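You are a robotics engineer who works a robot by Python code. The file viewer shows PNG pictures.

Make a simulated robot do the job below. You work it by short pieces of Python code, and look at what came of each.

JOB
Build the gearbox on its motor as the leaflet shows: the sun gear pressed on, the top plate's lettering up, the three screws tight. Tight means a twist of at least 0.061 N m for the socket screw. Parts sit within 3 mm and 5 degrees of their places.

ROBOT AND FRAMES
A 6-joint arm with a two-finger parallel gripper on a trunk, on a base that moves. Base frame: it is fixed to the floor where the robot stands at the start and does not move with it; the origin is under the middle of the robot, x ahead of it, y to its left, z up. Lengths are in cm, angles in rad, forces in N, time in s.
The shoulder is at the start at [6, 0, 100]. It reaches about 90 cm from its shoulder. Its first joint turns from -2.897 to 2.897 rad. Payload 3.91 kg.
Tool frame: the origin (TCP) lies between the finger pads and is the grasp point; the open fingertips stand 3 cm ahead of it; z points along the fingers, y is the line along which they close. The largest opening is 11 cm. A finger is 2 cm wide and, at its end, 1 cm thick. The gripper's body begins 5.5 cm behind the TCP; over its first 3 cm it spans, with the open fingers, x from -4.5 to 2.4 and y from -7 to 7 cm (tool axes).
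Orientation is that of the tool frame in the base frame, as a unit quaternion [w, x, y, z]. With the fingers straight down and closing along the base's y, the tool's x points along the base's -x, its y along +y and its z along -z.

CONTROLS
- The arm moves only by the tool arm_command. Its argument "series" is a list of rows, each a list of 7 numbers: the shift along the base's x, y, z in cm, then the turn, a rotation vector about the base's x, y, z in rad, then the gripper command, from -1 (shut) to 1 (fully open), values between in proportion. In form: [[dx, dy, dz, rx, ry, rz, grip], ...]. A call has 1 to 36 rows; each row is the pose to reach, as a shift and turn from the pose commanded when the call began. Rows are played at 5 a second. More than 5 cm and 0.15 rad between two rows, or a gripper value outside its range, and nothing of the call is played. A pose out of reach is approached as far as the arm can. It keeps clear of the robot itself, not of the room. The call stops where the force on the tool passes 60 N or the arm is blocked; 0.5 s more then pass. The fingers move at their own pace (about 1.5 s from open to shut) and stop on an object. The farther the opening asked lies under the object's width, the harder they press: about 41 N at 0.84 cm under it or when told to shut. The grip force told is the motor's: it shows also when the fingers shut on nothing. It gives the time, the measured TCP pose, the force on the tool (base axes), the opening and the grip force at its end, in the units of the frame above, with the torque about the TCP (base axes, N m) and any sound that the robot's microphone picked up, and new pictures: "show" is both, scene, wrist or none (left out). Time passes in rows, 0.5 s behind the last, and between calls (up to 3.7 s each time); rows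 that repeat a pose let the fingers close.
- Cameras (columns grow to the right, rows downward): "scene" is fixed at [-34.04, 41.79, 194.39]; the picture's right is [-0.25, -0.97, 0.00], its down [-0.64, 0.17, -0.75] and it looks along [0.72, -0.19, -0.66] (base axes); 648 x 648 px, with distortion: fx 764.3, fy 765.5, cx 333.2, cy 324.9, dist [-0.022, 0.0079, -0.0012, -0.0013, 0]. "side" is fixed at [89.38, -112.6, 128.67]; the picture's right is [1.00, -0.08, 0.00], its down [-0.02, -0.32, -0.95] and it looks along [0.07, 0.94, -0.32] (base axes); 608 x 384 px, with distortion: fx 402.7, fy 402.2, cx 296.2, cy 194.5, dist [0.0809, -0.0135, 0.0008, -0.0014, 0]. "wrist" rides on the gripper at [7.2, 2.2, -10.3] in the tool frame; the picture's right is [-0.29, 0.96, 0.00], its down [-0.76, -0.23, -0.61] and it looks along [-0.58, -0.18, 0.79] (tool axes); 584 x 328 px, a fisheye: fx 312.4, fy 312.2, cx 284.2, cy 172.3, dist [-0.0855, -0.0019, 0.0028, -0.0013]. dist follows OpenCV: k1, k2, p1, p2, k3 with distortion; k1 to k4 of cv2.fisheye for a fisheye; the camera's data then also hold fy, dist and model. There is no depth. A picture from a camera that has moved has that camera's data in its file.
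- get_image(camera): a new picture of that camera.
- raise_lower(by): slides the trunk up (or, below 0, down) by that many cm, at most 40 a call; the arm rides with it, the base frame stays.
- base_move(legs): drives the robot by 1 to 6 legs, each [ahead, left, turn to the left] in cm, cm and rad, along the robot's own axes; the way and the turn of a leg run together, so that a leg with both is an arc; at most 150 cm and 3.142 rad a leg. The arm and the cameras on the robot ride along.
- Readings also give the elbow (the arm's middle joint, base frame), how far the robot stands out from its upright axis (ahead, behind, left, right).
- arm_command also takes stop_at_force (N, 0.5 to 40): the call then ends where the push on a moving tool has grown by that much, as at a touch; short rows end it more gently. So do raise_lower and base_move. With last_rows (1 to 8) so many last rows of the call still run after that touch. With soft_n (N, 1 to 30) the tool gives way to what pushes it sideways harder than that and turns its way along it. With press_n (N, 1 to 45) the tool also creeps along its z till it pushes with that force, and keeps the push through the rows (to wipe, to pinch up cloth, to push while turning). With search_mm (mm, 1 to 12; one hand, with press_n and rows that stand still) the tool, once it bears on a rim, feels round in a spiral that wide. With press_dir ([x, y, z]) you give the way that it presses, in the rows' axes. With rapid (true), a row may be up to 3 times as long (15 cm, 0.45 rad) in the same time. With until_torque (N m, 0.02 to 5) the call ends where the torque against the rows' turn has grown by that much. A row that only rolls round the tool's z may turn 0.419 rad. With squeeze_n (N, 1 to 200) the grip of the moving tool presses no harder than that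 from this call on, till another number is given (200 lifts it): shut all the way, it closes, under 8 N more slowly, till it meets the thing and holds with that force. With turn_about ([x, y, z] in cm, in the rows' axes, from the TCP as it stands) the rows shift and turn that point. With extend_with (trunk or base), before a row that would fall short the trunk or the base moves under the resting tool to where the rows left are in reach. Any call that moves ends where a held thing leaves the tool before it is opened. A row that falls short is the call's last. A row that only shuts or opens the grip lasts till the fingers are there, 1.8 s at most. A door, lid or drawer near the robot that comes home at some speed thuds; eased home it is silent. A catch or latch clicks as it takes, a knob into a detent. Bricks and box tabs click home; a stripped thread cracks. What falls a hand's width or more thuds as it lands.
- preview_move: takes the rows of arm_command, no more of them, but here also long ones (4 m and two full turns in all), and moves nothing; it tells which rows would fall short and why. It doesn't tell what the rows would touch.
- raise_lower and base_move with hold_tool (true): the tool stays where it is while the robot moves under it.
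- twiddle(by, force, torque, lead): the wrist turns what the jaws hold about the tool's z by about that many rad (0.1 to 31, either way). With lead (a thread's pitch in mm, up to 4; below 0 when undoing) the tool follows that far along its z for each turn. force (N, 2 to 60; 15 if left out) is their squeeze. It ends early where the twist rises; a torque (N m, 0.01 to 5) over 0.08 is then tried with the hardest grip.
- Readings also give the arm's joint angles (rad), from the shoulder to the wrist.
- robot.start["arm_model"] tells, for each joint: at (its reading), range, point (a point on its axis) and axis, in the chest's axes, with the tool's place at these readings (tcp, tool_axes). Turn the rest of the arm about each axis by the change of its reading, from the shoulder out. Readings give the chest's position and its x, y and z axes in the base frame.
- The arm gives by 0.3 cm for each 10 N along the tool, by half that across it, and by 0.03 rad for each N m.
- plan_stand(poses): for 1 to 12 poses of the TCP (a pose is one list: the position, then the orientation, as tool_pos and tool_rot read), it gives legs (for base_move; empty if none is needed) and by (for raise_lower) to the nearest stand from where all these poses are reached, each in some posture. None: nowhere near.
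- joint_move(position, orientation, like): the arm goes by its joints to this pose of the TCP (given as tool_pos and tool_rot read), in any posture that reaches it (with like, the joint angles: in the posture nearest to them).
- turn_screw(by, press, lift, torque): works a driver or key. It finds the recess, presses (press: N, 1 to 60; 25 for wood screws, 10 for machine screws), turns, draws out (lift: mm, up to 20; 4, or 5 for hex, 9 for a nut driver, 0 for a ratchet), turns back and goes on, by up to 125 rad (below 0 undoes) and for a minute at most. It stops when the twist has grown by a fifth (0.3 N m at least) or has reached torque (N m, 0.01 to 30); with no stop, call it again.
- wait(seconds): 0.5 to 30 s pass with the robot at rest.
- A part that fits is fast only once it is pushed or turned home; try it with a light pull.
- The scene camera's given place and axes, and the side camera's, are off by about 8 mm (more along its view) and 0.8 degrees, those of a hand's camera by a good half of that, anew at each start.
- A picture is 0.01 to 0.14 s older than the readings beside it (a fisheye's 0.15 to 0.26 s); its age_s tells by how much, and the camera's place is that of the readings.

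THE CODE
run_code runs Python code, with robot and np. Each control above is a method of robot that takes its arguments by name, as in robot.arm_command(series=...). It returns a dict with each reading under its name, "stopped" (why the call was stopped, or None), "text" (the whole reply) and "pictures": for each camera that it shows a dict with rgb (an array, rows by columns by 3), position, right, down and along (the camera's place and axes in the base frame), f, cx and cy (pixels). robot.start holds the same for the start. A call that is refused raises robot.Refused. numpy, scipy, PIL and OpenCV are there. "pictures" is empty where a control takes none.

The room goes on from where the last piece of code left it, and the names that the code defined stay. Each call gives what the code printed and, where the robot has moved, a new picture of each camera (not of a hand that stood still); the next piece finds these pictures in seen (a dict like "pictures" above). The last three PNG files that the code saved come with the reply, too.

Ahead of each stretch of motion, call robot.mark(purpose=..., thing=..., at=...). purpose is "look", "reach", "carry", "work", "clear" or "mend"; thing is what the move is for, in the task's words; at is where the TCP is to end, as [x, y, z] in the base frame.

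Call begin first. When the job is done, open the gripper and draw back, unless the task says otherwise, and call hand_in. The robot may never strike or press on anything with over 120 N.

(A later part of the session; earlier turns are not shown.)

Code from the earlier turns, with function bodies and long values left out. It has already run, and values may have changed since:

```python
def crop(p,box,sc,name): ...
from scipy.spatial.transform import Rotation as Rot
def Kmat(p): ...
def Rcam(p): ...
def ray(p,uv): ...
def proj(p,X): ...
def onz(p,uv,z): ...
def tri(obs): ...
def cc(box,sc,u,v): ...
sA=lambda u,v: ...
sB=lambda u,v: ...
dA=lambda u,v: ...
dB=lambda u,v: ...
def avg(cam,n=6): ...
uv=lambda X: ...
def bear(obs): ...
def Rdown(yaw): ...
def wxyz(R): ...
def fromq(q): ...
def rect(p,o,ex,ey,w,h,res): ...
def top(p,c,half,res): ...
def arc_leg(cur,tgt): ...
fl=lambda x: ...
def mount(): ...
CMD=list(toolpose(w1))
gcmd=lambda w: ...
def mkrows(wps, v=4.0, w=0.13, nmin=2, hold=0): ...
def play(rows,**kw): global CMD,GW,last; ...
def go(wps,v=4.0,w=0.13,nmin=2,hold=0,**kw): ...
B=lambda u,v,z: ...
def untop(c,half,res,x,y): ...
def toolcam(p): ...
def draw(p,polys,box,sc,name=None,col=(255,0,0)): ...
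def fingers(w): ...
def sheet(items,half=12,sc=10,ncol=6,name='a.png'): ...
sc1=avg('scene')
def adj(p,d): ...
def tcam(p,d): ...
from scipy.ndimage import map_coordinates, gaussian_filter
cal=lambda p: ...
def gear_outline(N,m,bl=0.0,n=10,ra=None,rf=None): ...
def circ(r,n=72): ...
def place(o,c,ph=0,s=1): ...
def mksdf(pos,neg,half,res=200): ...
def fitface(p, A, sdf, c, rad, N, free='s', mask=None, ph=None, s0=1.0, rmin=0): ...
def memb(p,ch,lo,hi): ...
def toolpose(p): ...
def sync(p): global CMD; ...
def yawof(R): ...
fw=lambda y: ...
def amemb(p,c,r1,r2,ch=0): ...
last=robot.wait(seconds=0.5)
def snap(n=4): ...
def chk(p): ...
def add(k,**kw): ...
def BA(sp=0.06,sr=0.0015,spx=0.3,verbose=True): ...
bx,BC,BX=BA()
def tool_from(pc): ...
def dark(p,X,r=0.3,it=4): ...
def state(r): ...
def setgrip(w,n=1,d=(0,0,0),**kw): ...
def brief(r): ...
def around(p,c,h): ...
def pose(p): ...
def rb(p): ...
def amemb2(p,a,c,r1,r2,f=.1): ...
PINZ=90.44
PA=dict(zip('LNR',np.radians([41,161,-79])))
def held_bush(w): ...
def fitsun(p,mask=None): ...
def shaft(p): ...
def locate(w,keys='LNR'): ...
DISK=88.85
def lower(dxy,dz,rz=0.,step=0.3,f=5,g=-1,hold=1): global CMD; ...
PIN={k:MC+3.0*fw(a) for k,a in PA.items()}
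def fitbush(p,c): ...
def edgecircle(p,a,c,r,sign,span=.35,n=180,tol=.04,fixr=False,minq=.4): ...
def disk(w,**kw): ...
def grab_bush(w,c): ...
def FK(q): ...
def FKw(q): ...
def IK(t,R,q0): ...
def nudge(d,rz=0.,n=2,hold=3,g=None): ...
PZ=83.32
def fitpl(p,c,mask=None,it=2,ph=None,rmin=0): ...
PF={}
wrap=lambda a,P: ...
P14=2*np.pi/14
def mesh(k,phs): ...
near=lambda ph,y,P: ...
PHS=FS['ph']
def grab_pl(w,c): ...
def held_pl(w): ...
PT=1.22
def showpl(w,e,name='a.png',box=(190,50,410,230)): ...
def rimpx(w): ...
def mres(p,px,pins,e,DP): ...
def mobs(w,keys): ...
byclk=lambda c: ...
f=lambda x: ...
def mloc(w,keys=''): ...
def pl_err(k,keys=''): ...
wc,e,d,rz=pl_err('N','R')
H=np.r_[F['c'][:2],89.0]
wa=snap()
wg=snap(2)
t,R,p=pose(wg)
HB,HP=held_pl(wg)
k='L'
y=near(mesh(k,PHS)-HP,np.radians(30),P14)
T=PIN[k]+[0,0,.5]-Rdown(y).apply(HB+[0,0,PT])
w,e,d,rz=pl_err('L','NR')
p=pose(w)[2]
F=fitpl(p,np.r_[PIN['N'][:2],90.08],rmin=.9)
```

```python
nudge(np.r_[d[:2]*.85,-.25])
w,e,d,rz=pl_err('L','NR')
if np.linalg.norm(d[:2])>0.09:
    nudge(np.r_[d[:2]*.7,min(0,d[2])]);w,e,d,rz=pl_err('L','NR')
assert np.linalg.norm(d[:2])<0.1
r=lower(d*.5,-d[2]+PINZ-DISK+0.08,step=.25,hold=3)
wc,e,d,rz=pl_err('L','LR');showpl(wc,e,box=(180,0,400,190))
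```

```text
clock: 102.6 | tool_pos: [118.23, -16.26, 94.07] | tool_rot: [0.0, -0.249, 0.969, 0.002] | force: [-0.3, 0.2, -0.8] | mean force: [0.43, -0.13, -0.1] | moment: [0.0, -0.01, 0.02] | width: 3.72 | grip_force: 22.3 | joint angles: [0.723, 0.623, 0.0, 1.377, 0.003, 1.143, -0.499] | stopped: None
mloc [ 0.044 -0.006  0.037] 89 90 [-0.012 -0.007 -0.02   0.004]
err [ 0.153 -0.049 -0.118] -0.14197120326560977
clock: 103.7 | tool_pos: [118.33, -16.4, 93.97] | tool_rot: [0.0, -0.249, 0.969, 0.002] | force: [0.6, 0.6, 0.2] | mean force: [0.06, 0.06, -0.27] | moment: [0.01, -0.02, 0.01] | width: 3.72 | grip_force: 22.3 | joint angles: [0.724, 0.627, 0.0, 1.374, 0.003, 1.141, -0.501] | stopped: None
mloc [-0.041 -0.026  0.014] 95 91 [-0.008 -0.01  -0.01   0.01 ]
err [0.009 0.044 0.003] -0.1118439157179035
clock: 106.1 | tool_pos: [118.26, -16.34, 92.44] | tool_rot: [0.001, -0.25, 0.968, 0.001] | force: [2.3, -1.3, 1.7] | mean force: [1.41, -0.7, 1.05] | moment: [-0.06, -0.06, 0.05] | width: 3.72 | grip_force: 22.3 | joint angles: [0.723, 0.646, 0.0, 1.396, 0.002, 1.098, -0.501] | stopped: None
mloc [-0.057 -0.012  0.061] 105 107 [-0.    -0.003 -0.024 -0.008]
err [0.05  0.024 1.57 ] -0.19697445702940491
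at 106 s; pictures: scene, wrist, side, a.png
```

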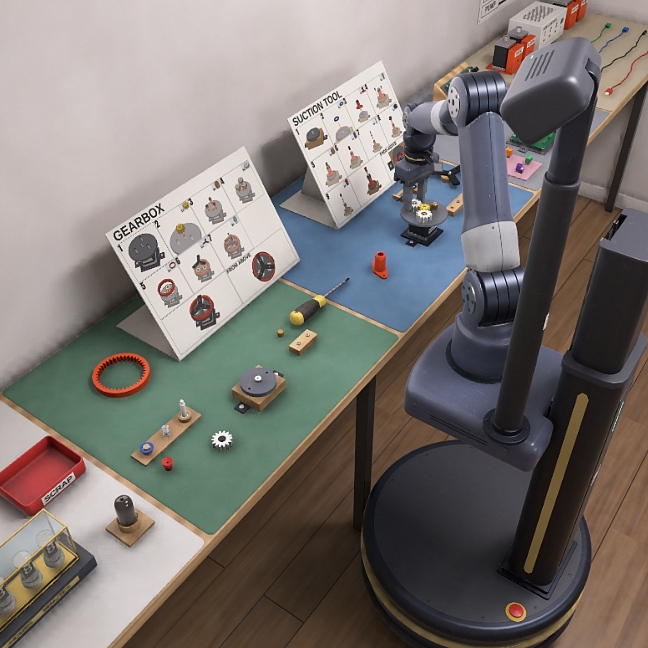

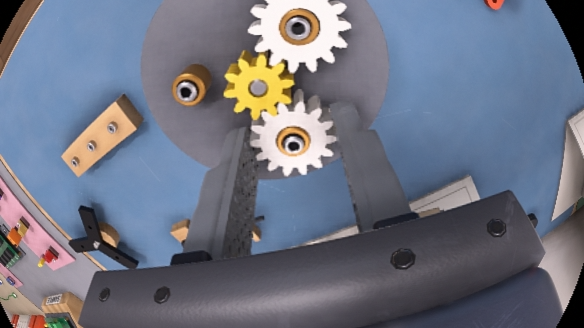

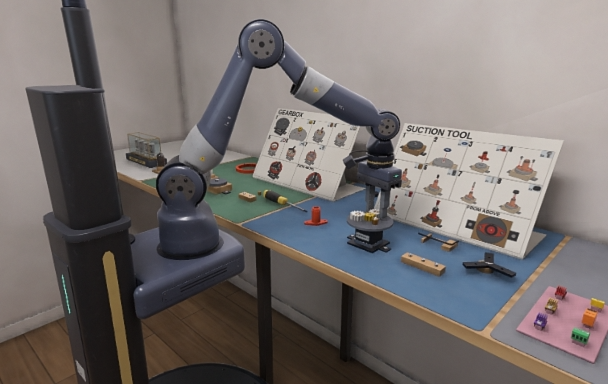

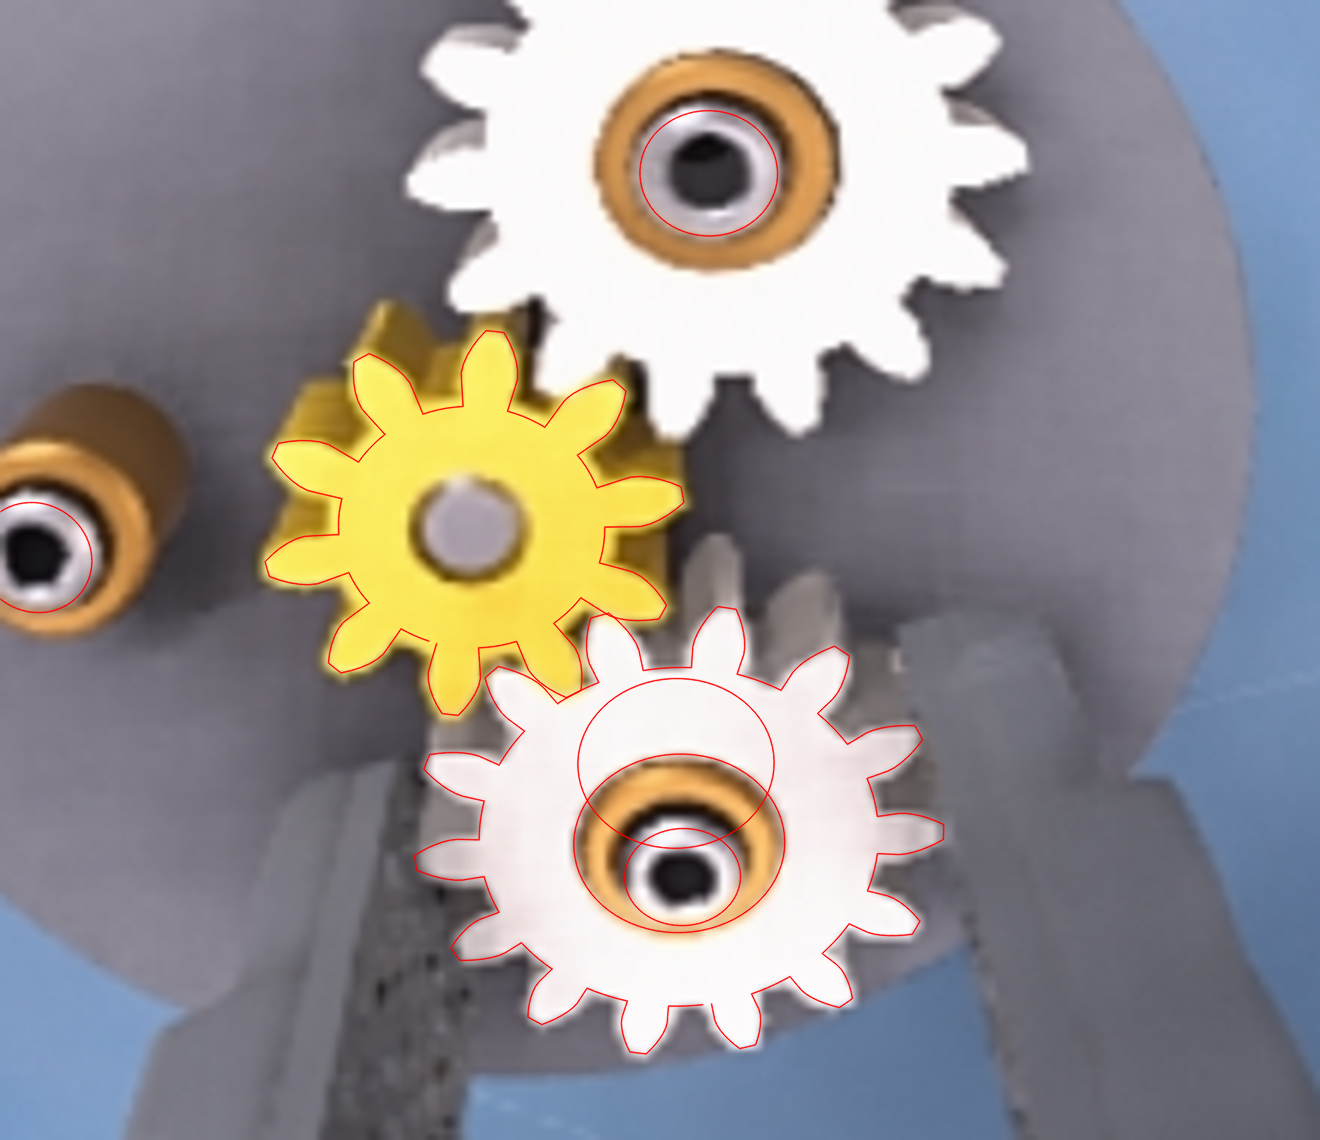

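```python
robot.mark(purpose='clear',thing='second planet gear',at=fl(CMD[0]+[0,0,3]))
setgrip(4.6)
F=PF['pl3'];y=near(F['ph'],np.radians(85),P14);H=np.array([61.0,40.0,89.1])
robot.mark(purpose='reach',thing='third planet gear',at=fl(np.r_[H[:2],85.55]))
go([(CMD[0]+[0,0,2.5],None,None),(B(77,-70,97),None,5.4),(B(73,-28,96),Rdown(y-0.2),5.4),(H+[0,0,3],Rdown(y),5.4),(H,None,None)],v=4.3,hold=3)
wa=snap();chk(wa);wR=wa
grab_pl(wa,F['c'])
wg=snap(2);t,R,p=pose(wg);HZ=t[2]-PZ;HB,HP=held_pl(wg);print(HB,np.degrees(HP))
```

```text
clock: 106.7 | tool_pos: [118.16, -16.29, 92.24] | tool_rot: [0.0, -0.25, 0.968, 0.001] | force: [0.4, 0.1, -0.1] | mean force: [0.63, -0.38, 0.13] | moment: [-0.02, 0.0, -0.03] | width: 4.62 | grip_force: 0.1 | joint angles: [0.724, 0.646, 0.0, 1.398, 0.002, 1.096, -0.503] | stopped: None
clock: 113.2 | tool_pos: [61.06, 39.96, 88.83] | tool_rot: [0.002, -0.656, 0.755, 0.001] | force: [0.7, 1.1, 0.0] | mean force: [-0.02, 0.01, -0.4] | moment: [-0.03, -0.01, -0.03] | width: 5.3 | grip_force: 0.0 | joint angles: [-1.002, 0.909, 0.0, 1.038, 0.0, 1.19, 0.297] | stopped: None
cam tool [61.16  40.016 89.032] -cmd [ 0.16   0.016 -0.068] [ 2.591 -0.554 -0.514] | read-cmd [ 0.06 -0.04 -0.27] [ 4.135 -1.701 -3.131]
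{'c': array([60.853, 39.873, 83.32 ]), 'ph': np.float64(0.09047820713982895), 'deg': np.float64(5.18), 's': np.float64(0.9939), 'off': np.float64(0.004), 'blur': np.float64(0.24), 'rms': np.float64(0.084)}
clock: 114.3 | tool_pos: [60.67, 39.5, 85.73] | tool_rot: [0.001, -0.66, 0.752, 0.0] | force: [0.6, 0.7, -0.3] | mean force: [0.06, -0.13, -0.32] | moment: [0.0, -0.01, 0.02] | width: 5.3 | grip_force: 0.1 | joint angles: [-1.011, 0.951, 0.0, 1.07, -0.002, 1.117, 0.297] | stopped: None
{'c': array([60.914, 39.911, 83.32 ]), 'ph': np.float64(0.08854282850889084), 'deg': np.float64(5.07), 's': np.float64(1.0086), 'off': np.float64(0.003), 'blur': np.float64(0.28), 'rms': np.float64(0.094)}
in tool [-0.285 -0.168  2.417] -0.34189020763716577
clock: 115.5 | tool_pos: [60.66, 39.46, 85.76] | tool_rot: [0.001, -0.66, 0.752, -0.001] | force: [-0.2, -0.9, 1.8] | mean force: [0.02, 0.2, 0.57] | moment: [-0.01, 0.01, 0.01] | width: 3.74 | grip_force: 21.5 | joint angles: [-1.011, 0.953, 0.0, 1.068, -0.002, 1.121, 0.298] | stopped: None
{'c': array([60.8 , 39.93, 83.32]), 'ph': np.float64(0.09065003239973583), 'deg': np.float64(5.19), 's': np.float64(1.0012), 'off': np.float64(0.002), 'blur': np.float64(0.32), 'rms': np.float64(0.131)}
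[-0.289 -0.021  2.358] -0.2388022918301472
at 116 s; pictures: scene, wrist, side
```

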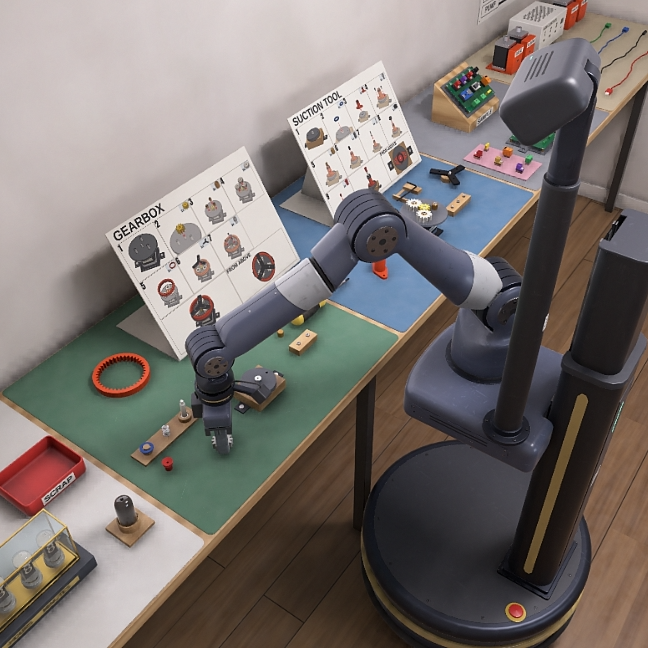

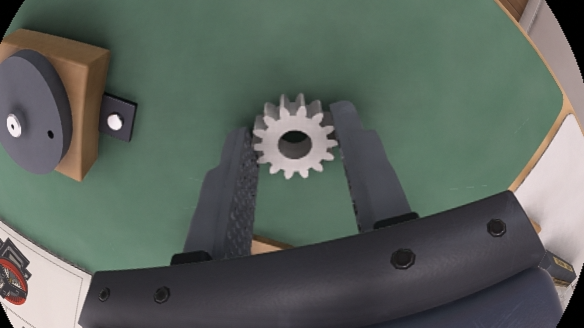

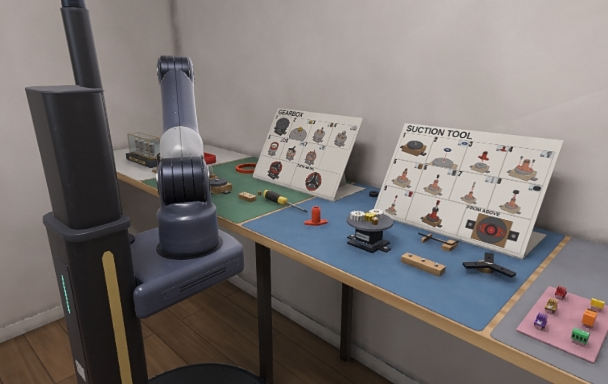

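```python
k='R';y=near(mesh(k,PHS)-HP,np.radians(105),P14);T=PIN[k]+[0,0,.55]-Rdown(y).apply(HB+[0,0,PT])
robot.mark(purpose='carry',thing='third planet gear',at=fl(T-[0,0,2]))
go([(CMD[0]+[0,0,4.5],None,None),(B(73,-24,95.5),None,None),(B(75,-76,97),Rdown(y-.1),None),(T+[0,0,1.5],Rdown(y),None),(T,None,None)],v=4.3,hold=3)
w,e,d,rz=pl_err('R','L');chk(w);showpl(w,e)
```

```text
clock: 122.0 | tool_pos: [116.82, -21.53, 94.54] | tool_rot: [-0.001, 0.8, -0.6, -0.001] | force: [0.0, -0.6, -1.0] | mean force: [0.09, 0.15, -0.32] | moment: [-0.02, 0.01, -0.02] | width: 3.74 | grip_force: 21.8 | joint angles: [0.834, 0.588, 0.0, 1.415, 0.003, 1.136, -1.965] | stopped: None
mloc [ 0.013  0.062 -0.047] 121 115 [0.004 0.01 ]
err [-0.147  0.009 -0.55 ] -0.029586085247417137
cam tool [117.027 -21.337  94.501] -cmd [ 0.264  0.141 -0.067] [ 2.343 -0.406  0.245] | read-cmd [ 0.056 -0.053 -0.028] [2.8   0.399 0.786]
at 122 s; pictures: scene, wrist, side, a.png
```

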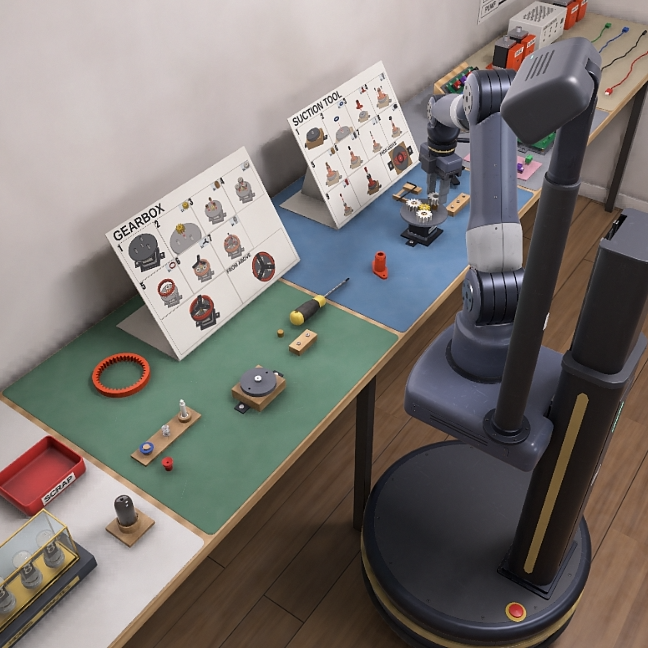

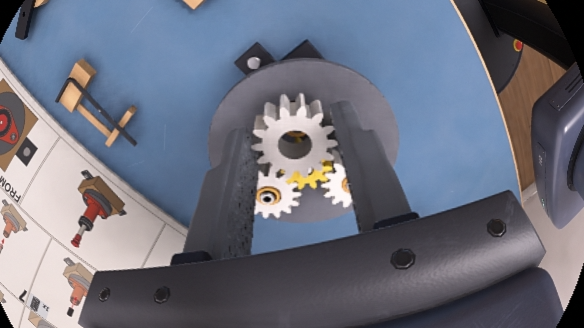

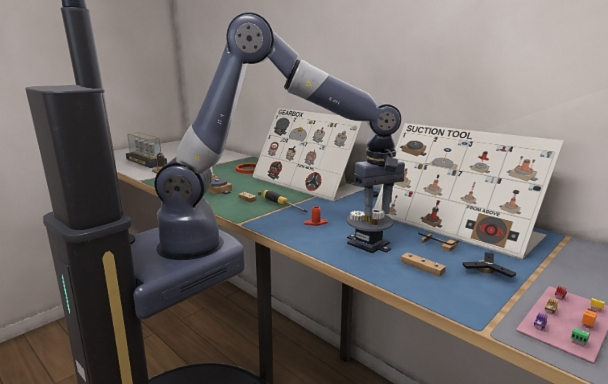

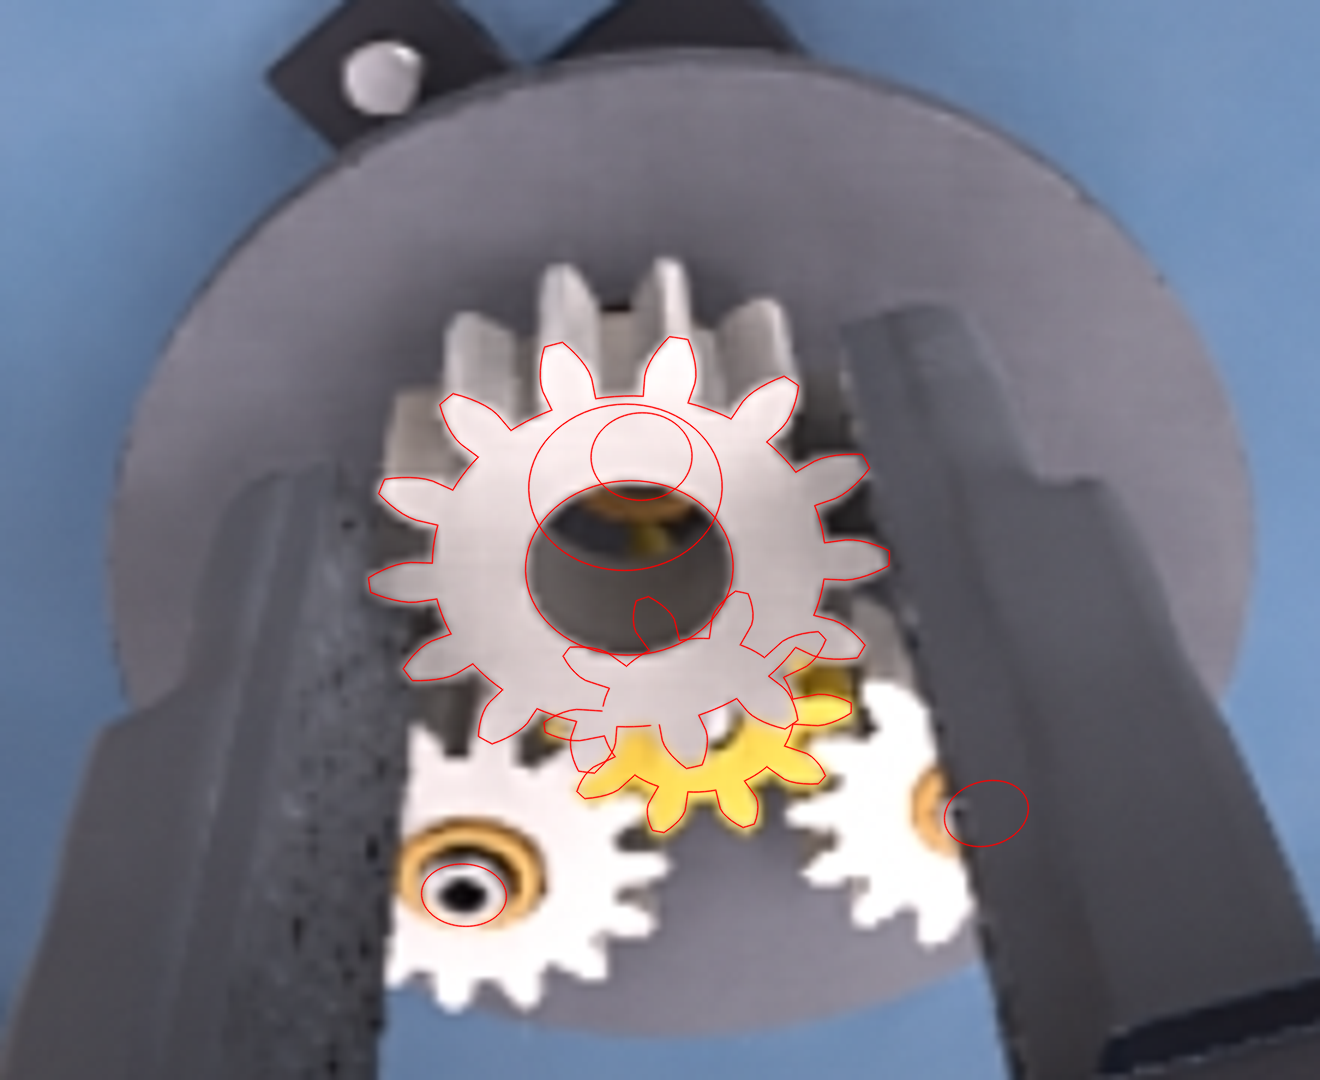

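```python
nudge(np.r_[d[:2]*.4,-.42])
w,e,d,rz=pl_err('R','L')
if np.linalg.norm(d[:2])>0.09:
    nudge(np.r_[d[:2]*.65,min(0,d[2])]);w,e,d,rz=pl_err('R','L')
assert np.linalg.norm(d[:2])<0.1
r=lower(d*.5,-d[2]+PINZ-DISK+0.08,step=.25,hold=3)
wc,e,d,rz=pl_err('R','LR');showpl(wc,e,box=(190,60,410,250))
```

```text
clock: 123.1 | tool_pos: [116.83, -21.48, 94.01] | tool_rot: [-0.001, 0.8, -0.6, -0.001] | force: [-0.5, 0.1, -0.1] | mean force: [-0.18, -0.19, 0.08] | moment: [-0.01, -0.04, -0.01] | width: 3.74 | grip_force: 21.5 | joint angles: [0.834, 0.595, 0.0, 1.421, 0.003, 1.124, -1.963] | stopped: None
mloc [ 0.026 -0.011  0.025] 119 108 [-0.001  0.021]
err [-0.136 -0.055 -0.03 ] -0.10269242205142802
clock: 124.2 | tool_pos: [116.67, -21.47, 94.01] | tool_rot: [-0.001, 0.8, -0.6, -0.001] | force: [-0.5, -0.6, -0.2] | mean force: [-0.15, 0.05, -0.07] | moment: [0.0, -0.02, -0.02] | width: 3.74 | grip_force: 22.2 | joint angles: [0.834, 0.593, 0.0, 1.428, 0.003, 1.121, -1.965] | stopped: None
mloc [0.033 0.084 0.085] 121 106 [-0.005  0.034]
err [ 0.003 -0.022  0.068] -0.08519824679339912
clock: 125.5 | tool_pos: [116.8, -21.56, 93.7] | tool_rot: [-0.002, 0.801, -0.599, -0.001] | force: [-0.5, 2.1, -1.6] | moment: [0.07, 0.02, -0.01] | width: 3.74 | grip_force: 22.1 | joint angles: [0.838, 0.597, 0.0, 1.431, 0.005, 1.114, -1.969] | stopped in row 4: the force on the tool changed by as much as was asked; the commanded pose now lies on the row's line, as far along as the tool got | stopped: stopped in row 4: the force on the tool changed by as much as was asked; the commanded pose now lies on the row's line, as far along as the tool got
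mloc [0.171 0.037 0.083] 119 109 [-0.004  0.008 -0.001  0.018]
err [0.048 0.027 0.377] -0.1772766108898185
at 126 s; pictures: scene, wrist, side, a.png
```

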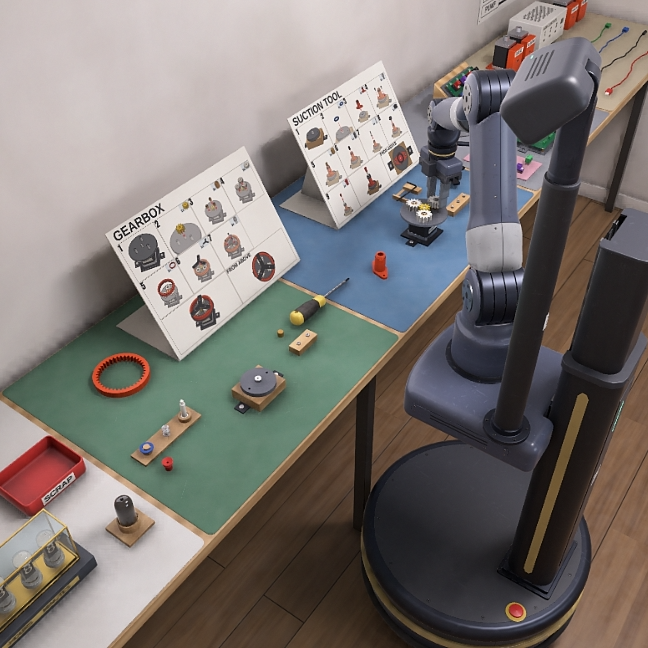

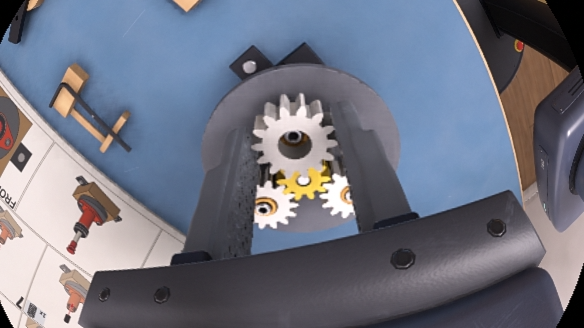

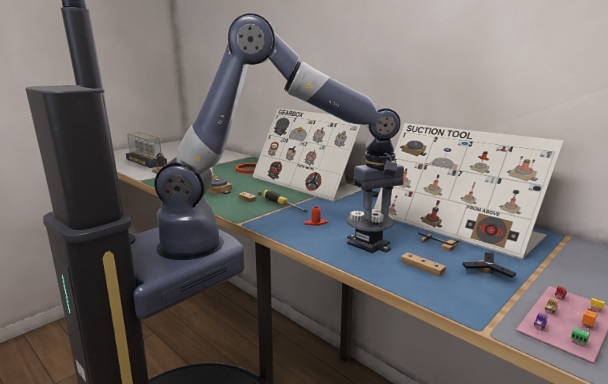

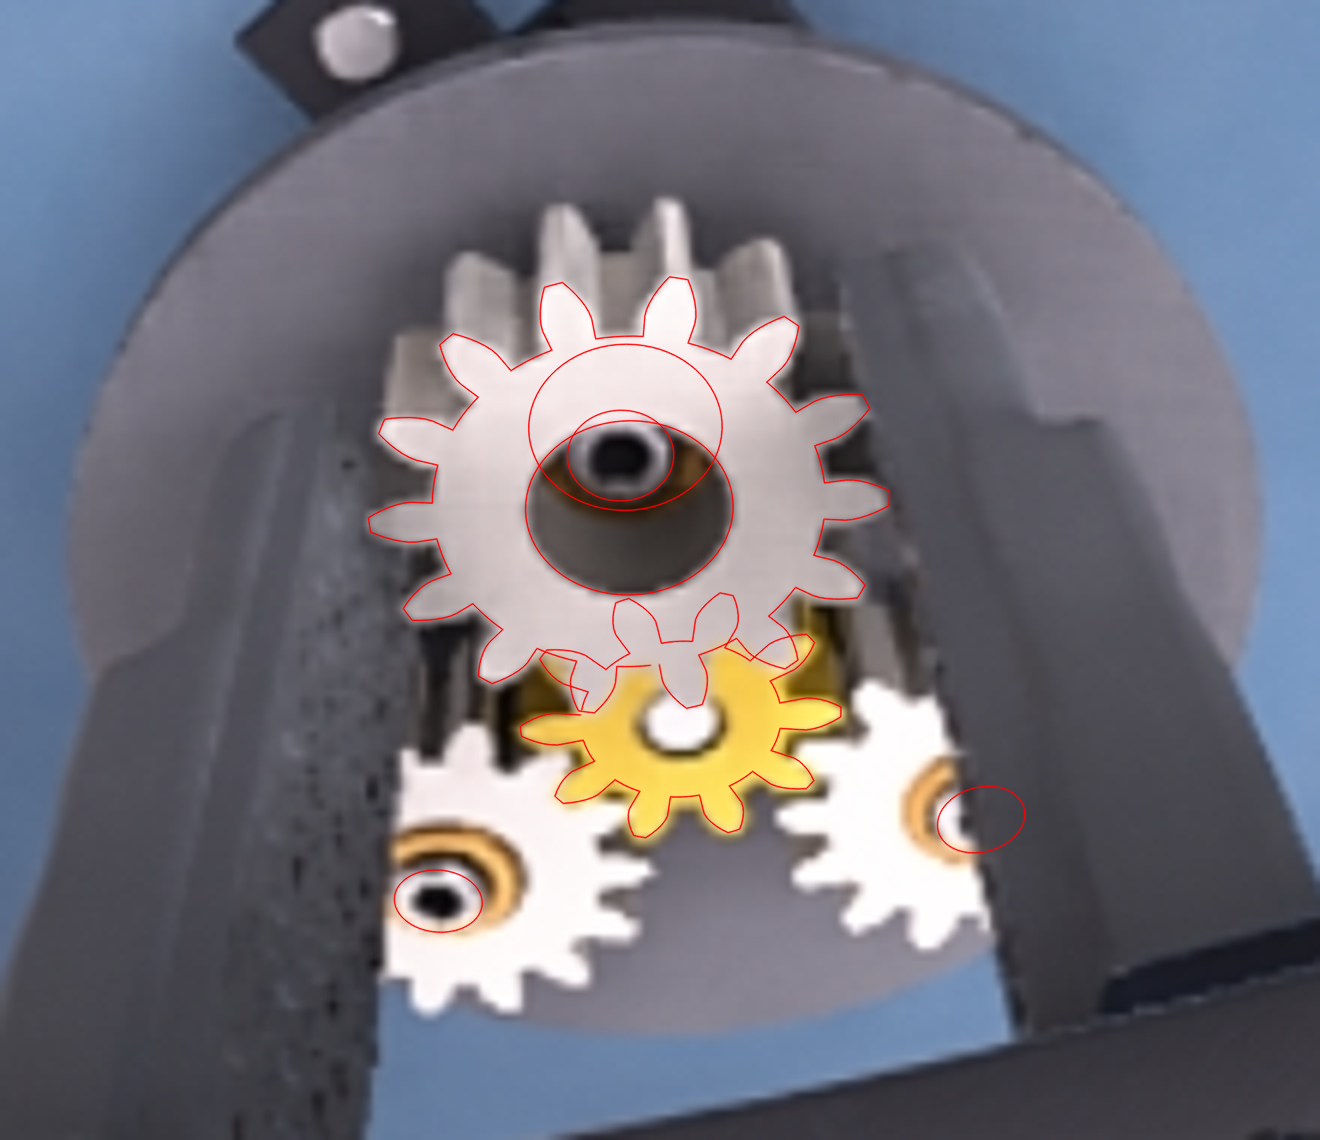

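```python
r=lower([0.03,0.06],-d[2]+PINZ-DISK+0.1,step=.2,f=8,hold=3)
wc,e,d,rz=pl_err('R','LR');showpl(wc,e,box=(190,60,410,250))
```

```text
clock: 127.9 | tool_pos: [116.69, -21.52, 92.38] | tool_rot: [-0.002, 0.8, -0.599, 0.0] | force: [2.0, 0.0, 0.7] | mean force: [1.7, -0.26, 0.83] | moment: [-0.02, -0.04, -0.06] | width: 3.74 | grip_force: 21.8 | joint angles: [0.834, 0.613, 0.0, 1.45, 0.003, 1.077, -1.963] | stopped: None
mloc [0.067 0.079 0.074] 96 88 [-0.002  0.012 -0.013  0.014]
err [ 0.075 -0.026  1.63 ] -0.12772497088511728
at 128 s; pictures: scene, wrist, side, a.png
```

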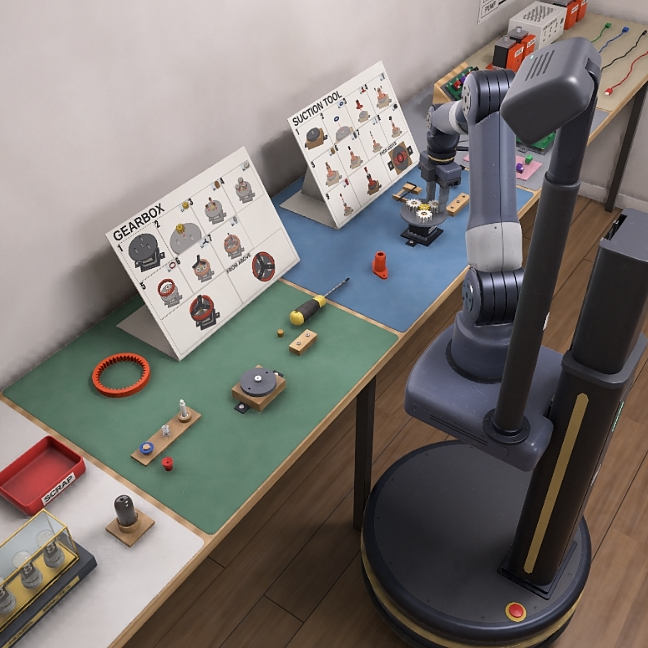

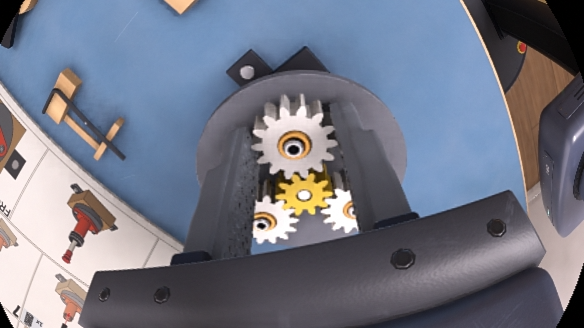

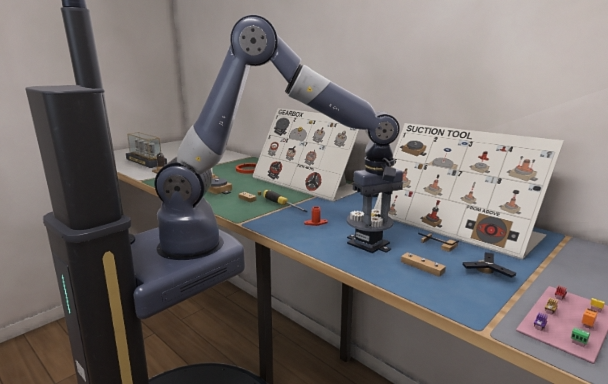

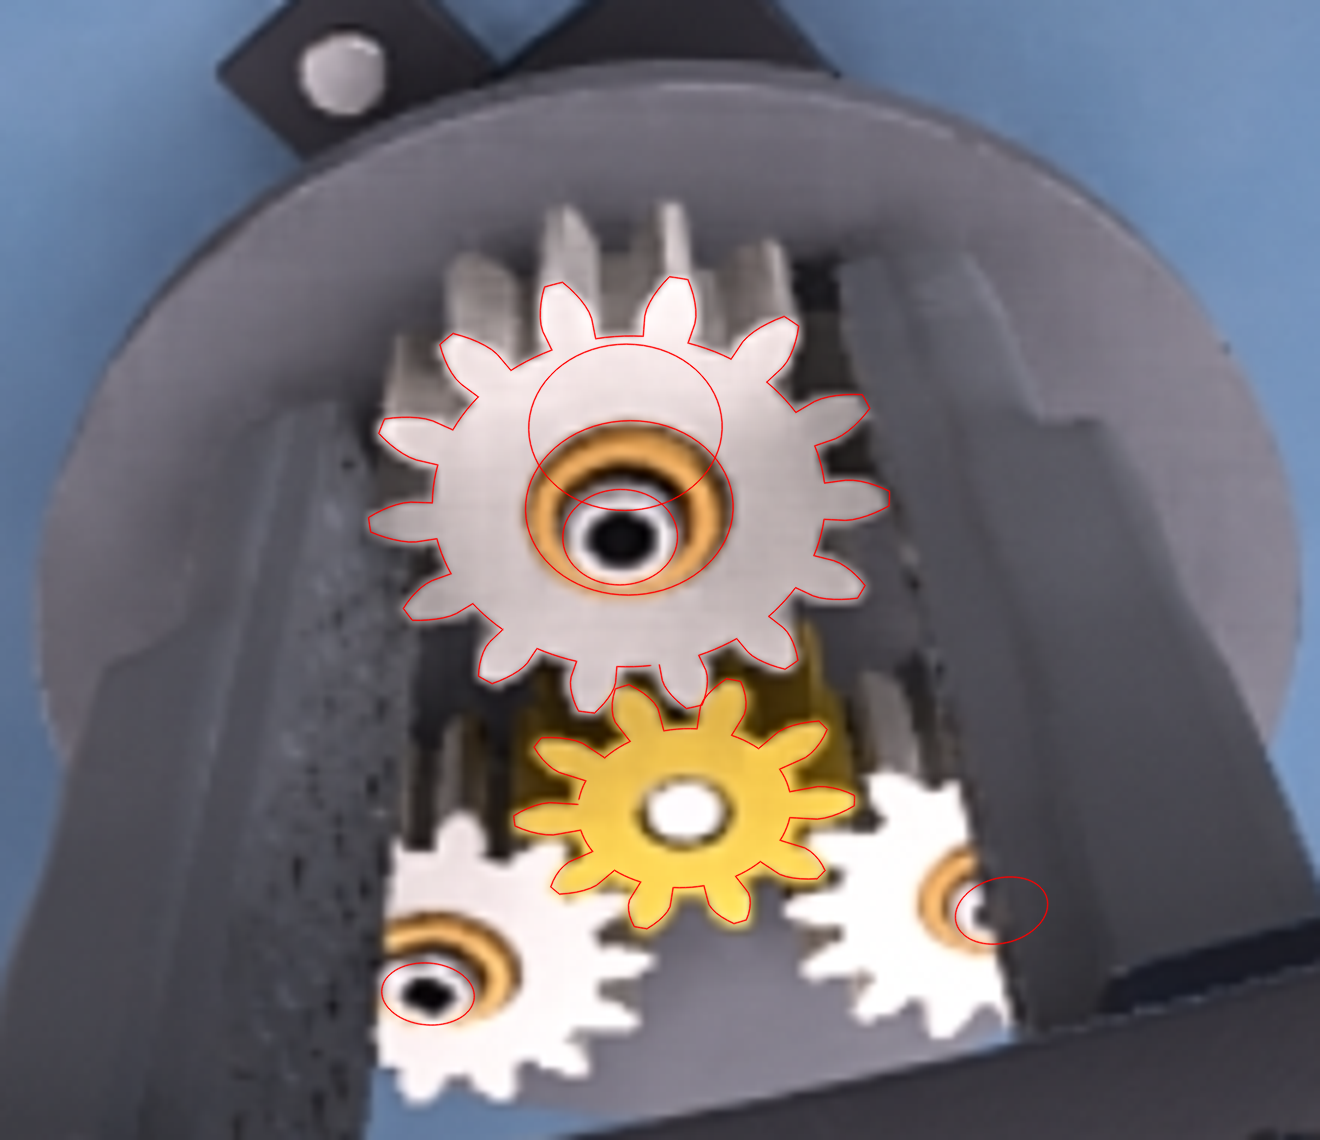

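```python
P38=2*np.pi/38
RIN=gear_outline(38,0.25,-0.03,ra=5.05,rf=4.53);Rz_=lambda a:np.array([[np.cos(a),-np.sin(a)],[np.sin(a),np.cos(a)]])
RIN=RIN@Rz_(P38/2).T   # ring tooth at angle 0
RO=5.78;RING=mksdf([circ(RO,180)],[RIN],6.8,100)
SCc=adj(sc1,bx[6:12]);RZ=83.4
def fitring(p,c,ph=None,mask=None,free='s'):
    a=p['rgb'].astype(float);a=a[...,0]*(a[...,0]>1.4*a[...,1]);c=np.array(c,float)
    for _ in range(2):
        v=map_coordinates(a,proj(p,place(circ(5.4),c))[:,::-1].T,order=1);hi=np.median(v[v>60])
        F=fitface(p,np.clip((a-.68*hi)/(.28*hi),0,1),RING,c,6.2,38,mask=mask,ph=ph,rmin=4.1,free=free);c=F['c'];ph=None if ph is None else F['ph']
    print(F);return F
c=onz(SCc,sB(205,412),RZ);print(c)
F1=fitring(SCc,c);F2=fitring(BC['w2'],F1['c']);print(uv(F2['c']))
p=BC['w2'];F=F2
draw(p,[place(RIN,F['c'],F['ph'],F['s']),place(circ(RO),F['c'],0,F['s']),place(circ(RO),F['c']-[0,0,1.3],0,F['s'])],around(p,F['c'],42),12,'a.png');
def ringmesh(phs): a=PA['L'];return (a+wrap(mesh('L',phs)-a,P14)*14/38+P38/2)%P38
print(np.degrees(ringmesh(PHS)))
```

```text
[82.947 57.54  83.4  ]
{'c': array([83.097, 57.6  , 83.4  ]), 'ph': np.float64(0.04643234085053856), 'deg': np.float64(2.66), 's': np.float64(0.9857), 'off': np.float64(-0.056), 'blur': np.float64(0.19), 'rms': np.float64(0.15)}
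{'c': array([83.084, 57.504, 83.4  ]), 'ph': np.float64(0.04719607512778015), 'deg': np.float64(2.7), 's': np.float64(0.9833), 'off': np.float64(-0.028), 'blur': np.float64(0.3), 'rms': np.float64(0.157)}
[100.449 -10.934]
3.3597165118139283
at 128 s; pictures: a.png
```

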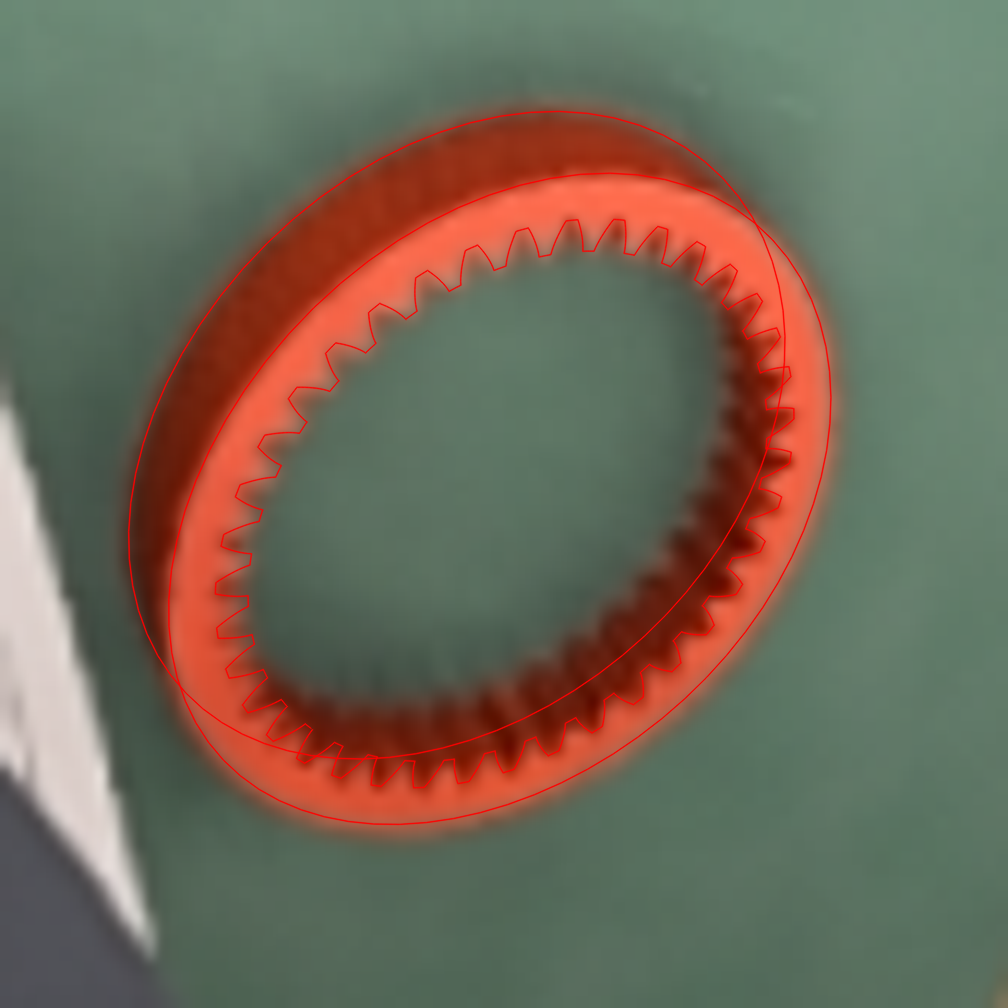

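```python
RO=5.7;RING=mksdf([circ(RO,180)],[RIN],6.8,100);RC_=np.array([83.09,57.55,RZ]);BETA=near(F2['ph'],np.radians(240),P38);RG=5.08
robot.mark(purpose='clear',thing='third planet gear',at=fl(CMD[0]+[0,0,4.5]))
setgrip(4.6)
go([(CMD[0]+[0,0,4.5],None,None)],v=2.5)
def bmove(leg):
    global last,CMD
    r0=last;last=robot.base_move(legs=[leg]);print(last['text'])
    dth=last['robot x, y, heading'][2]-r0['robot x, y, heading'][2]
    w=snap(1);t,R,p=pose(w);CMD=[t,Rot.from_euler('z',dth)*CMD[1]];print(uv(np.array(last['chest position'])));chk(w)
G=RC_+RG*fw(BETA)+[0,0,2.15]
robot.mark(purpose='reach',thing='ring gear',at=fl(G))
bmove([-1.2,11.0,0.0])
H=G+[0,0,3.8];y=BETA-1.5*np.pi
WP=[(B(79,-50,98),Rdown(np.radians(52)),4.0),(B(87,-22,97),Rdown(y+.35),3.2),(H+[0,0,2.5],Rdown(y),3.2),(H,None,None)]
rows=mkrows(WP,v=4.3,hold=3);print(len(rows));pv=robot.preview_move(series=rows)['text'];print(pv);assert pv.startswith('every')
play(rows)
wa=snap();chk(wa);t,R,p=pose(wa);F=fitring(p,RC_)
draw(p,[place(RIN,F['c'],F['ph'],F['s']),place(circ(RO),F['c'],0,F['s']),place(circ(RO),F['c']-[0,0,1.3],0,F['s'])],(250,0,510,190),5,'a.png');
```

```text
clock: 128.5 | tool_pos: [116.53, -21.5, 92.55] | tool_rot: [-0.001, 0.8, -0.599, -0.001] | force: [-0.7, -0.3, -0.1] | mean force: [0.65, -0.38, 0.64] | moment: [-0.02, 0.02, 0.0] | width: 4.64 | grip_force: 0.0 | joint angles: [0.834, 0.613, 0.0, 1.452, 0.002, 1.075, -1.963] | stopped: None
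clock: 129.3 | tool_pos: [116.67, -21.52, 96.89] | tool_rot: [-0.002, 0.8, -0.599, 0.0] | force: [0.1, -1.1, 0.3] | moment: [0.0, 0.01, -0.01] | width: 4.64 | grip_force: 0.0 | joint angles: [0.834, 0.555, 0.0, 1.391, 0.002, 1.192, -1.962] | stopped: None
clock: 130.6
tool_pos: [108.22, -13.68, 96.86]
tool_rot: [-0.001, 0.8, -0.6, -0.001]
force: [0.6, 0.4, -0.1]
moment: [-0.01, 0.01, -0.02]
width: 4.64
grip_force: 0.1
joint angles: [0.834, 0.557, 0.0, 1.391, 0.002, 1.192, -1.962]
elbow: [78.06, -10.62, 132.34]
trunk travel left (down, up): [-44.0, 15.0]
robot x, y, heading: [56.99, -12.96, 0.736]
stands out: [43.7, 29.6, 29.6, 42.8]
chest position: [57.36, -12.82, 100.03]
chest axes: [[0.7458, 0.6661, -0.0005], [-0.6661, 0.7458, 0.0007], [0.0008, -0.0002, 1.0]]
[ 34.962 -47.246]
cam tool [108.547 -13.448  96.9  ] -cmd [0.164 0.116 0.02 ] [ 2.162 -2.304 -4.894] | read-cmd [-0.164 -0.116 -0.02 ] [ 2.798  0.411 -8.214]
26
every row is in reach
clock: 136.6 | tool_pos: [80.44, 53.16, 89.2] | tool_rot: [0.001, 0.265, 0.964, -0.001] | force: [0.1, -0.2, 0.2] | mean force: [-0.25, -0.24, -0.12] | moment: [-0.02, -0.01, 0.02] | width: 3.14 | grip_force: 0.1 | joint angles: [-0.548, 1.138, 0.0, 0.59, -0.003, 1.414, 1.813] | stopped: None
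cam tool [80.201 53.133 89.22 ] -cmd [-0.315 -0.038 -0.13 ] [-2.639 -2.422 -5.123] | read-cmd [-0.075 -0.011 -0.15 ] [-2.456 -1.405 -5.021]
{'c': array([83.133, 57.605, 83.4  ]), 'ph': np.float64(0.0455455657757323), 'deg': np.float64(2.61), 's': np.float64(1.0086), 'off': np.float64(-0.024), 'blur': np.float64(0.42), 'rms': np.float64(0.219)}
at 137 s; pictures: scene, wrist, side, a.png
```

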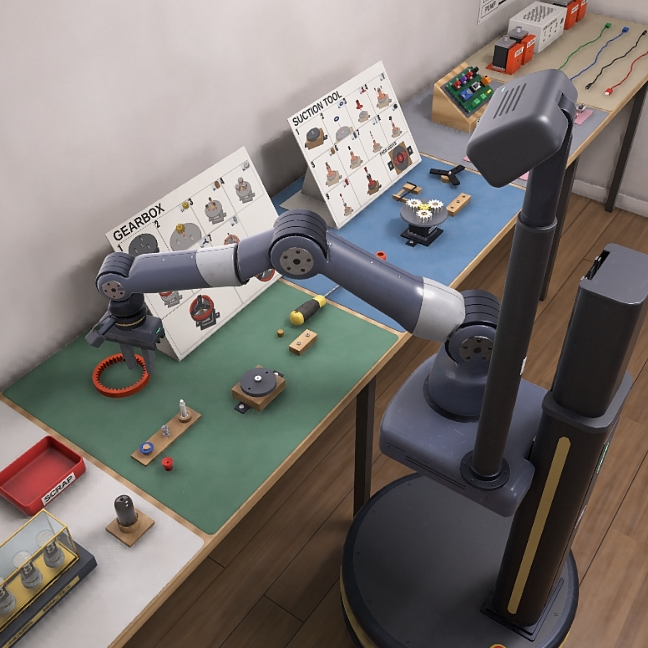

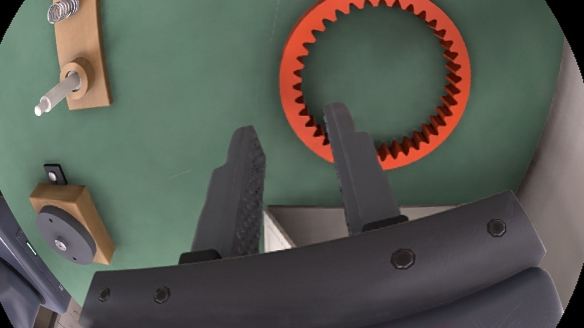

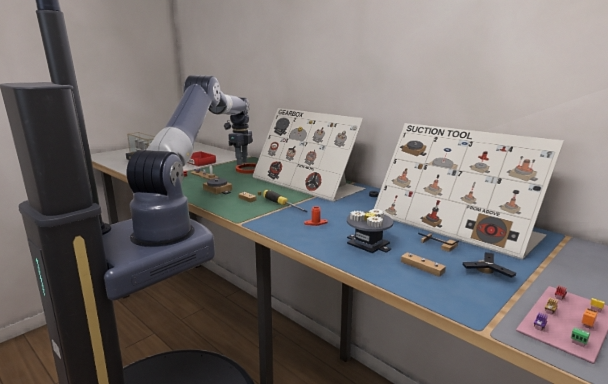

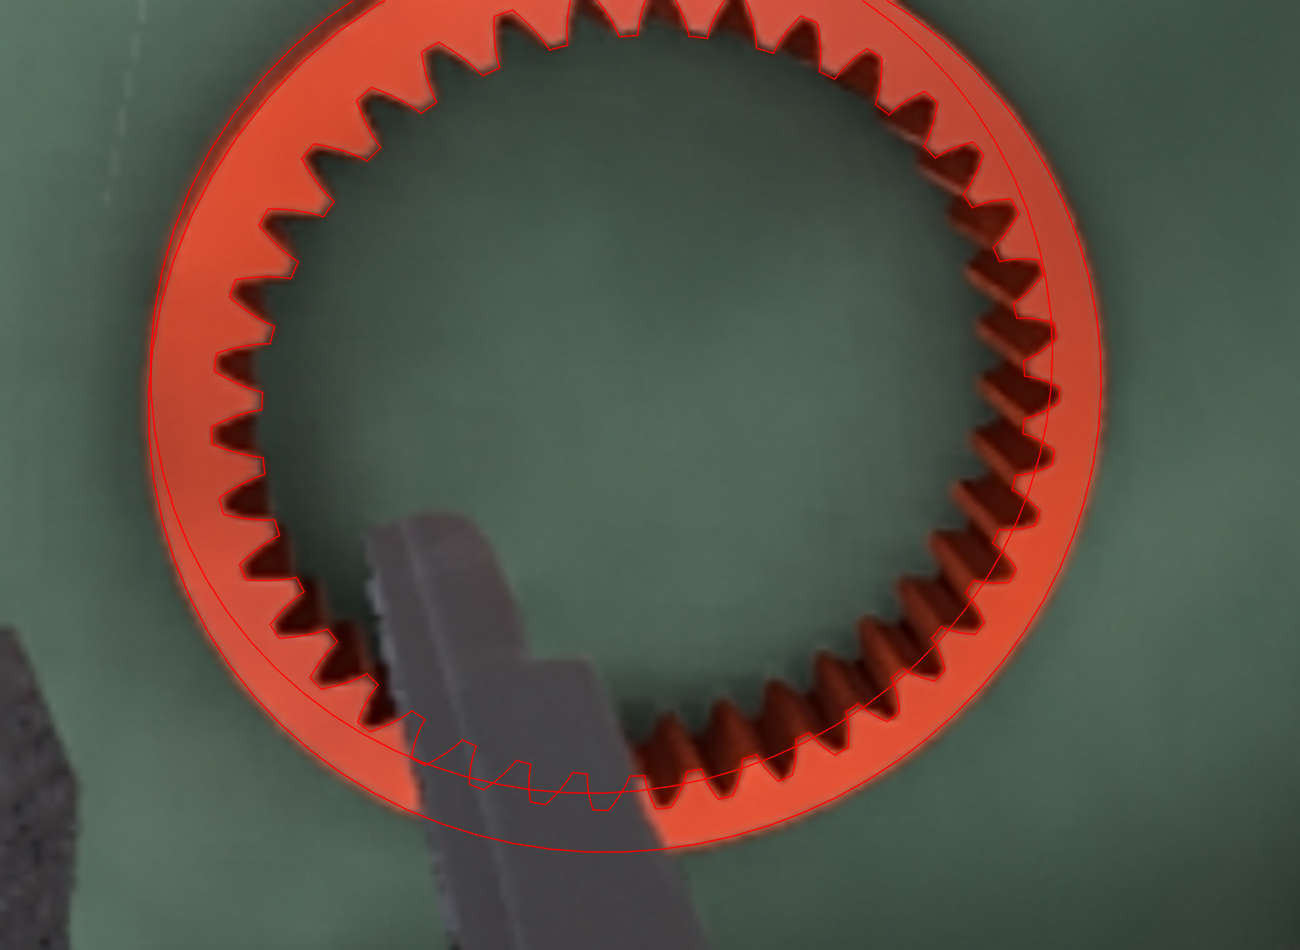

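```python
RIN=RIN*1.01;RO=5.75;RING=mksdf([circ(RO,180)],[RIN],6.8,100);RG=5.13
CMD[1]=Rot.from_rotvec([0,0,-0.005])*CMD[1]
BETA=near(F['ph'],BETA,P38);G=F['c']+RG*fw(BETA)+[0,0,2.1];d=G-(t+CMD[0])/2;y=BETA-1.5*np.pi;print(d)
go([(CMD[0]+d*[1,1,.5],Rdown(y),None),(CMD[0]+d,None,None)],v=1.5,hold=2)
w=snap(2);chk(w);t,R,p=pose(w);F=fitring(p,F['c']);h=R.inv().apply(F['c']-t);dp=wrap(F['ph']-(yawof(R)+1.5*np.pi),P38);print(h,np.degrees(dp))
assert abs(h[0])<.25 and abs(h[1]-RG)<.35 and F['rms']<.3
setgrip(0,squeeze_n=41)
wg=snap(2);t,R,p=pose(wg);F=fitring(p,F['c']);HB=R.inv().apply(F['c']-t);HP=wrap(F['ph']-(yawof(R)+1.5*np.pi),P38);print(HB,np.degrees(HP));Rg=R;print(R.apply([0,0,1]))
```

```text
[ 0.108  0.029 -3.78 ]
clock: 137.7 | tool_pos: [80.4, 52.97, 85.48] | tool_rot: [0.001, 0.265, 0.964, -0.001] | force: [0.4, 0.3, 0.1] | mean force: [0.01, 0.16, -0.15] | moment: [0.02, 0.0, 0.01] | width: 3.14 | grip_force: 0.1 | joint angles: [-0.546, 1.176, 0.0, 0.627, -0.003, 1.34, 1.812] | stopped: None
cam tool [80.436 53.136 85.475] -cmd [-0.187 -0.063 -0.095] [-2.332 -1.889 -3.364] | read-cmd [-0.223 -0.23  -0.09 ] [-2.457 -1.403 -3.371]
{'c': array([82.924, 57.753, 83.4  ]), 'ph': np.float64(0.04624657075271817), 'deg': np.float64(2.65), 's': np.float64(0.9851), 'off': np.float64(-0.022), 'blur': np.float64(0.56), 'rms': np.float64(0.241)}
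[0.254 5.323 2.071] 0.2330132018597963
Traceback (most recent call last):
  File "code56", line 7, in <module>
    assert abs(h[0])<.25 and abs(h[1]-RG)<.35 and F['rms']<.3
           ^^^^^^^^^^^^^^^^^^^^^^^^^^^^^^^^^^^^^^^^^^^^^^^^^^
AssertionError
at 138 s; pictures: scene, wrist, side
```

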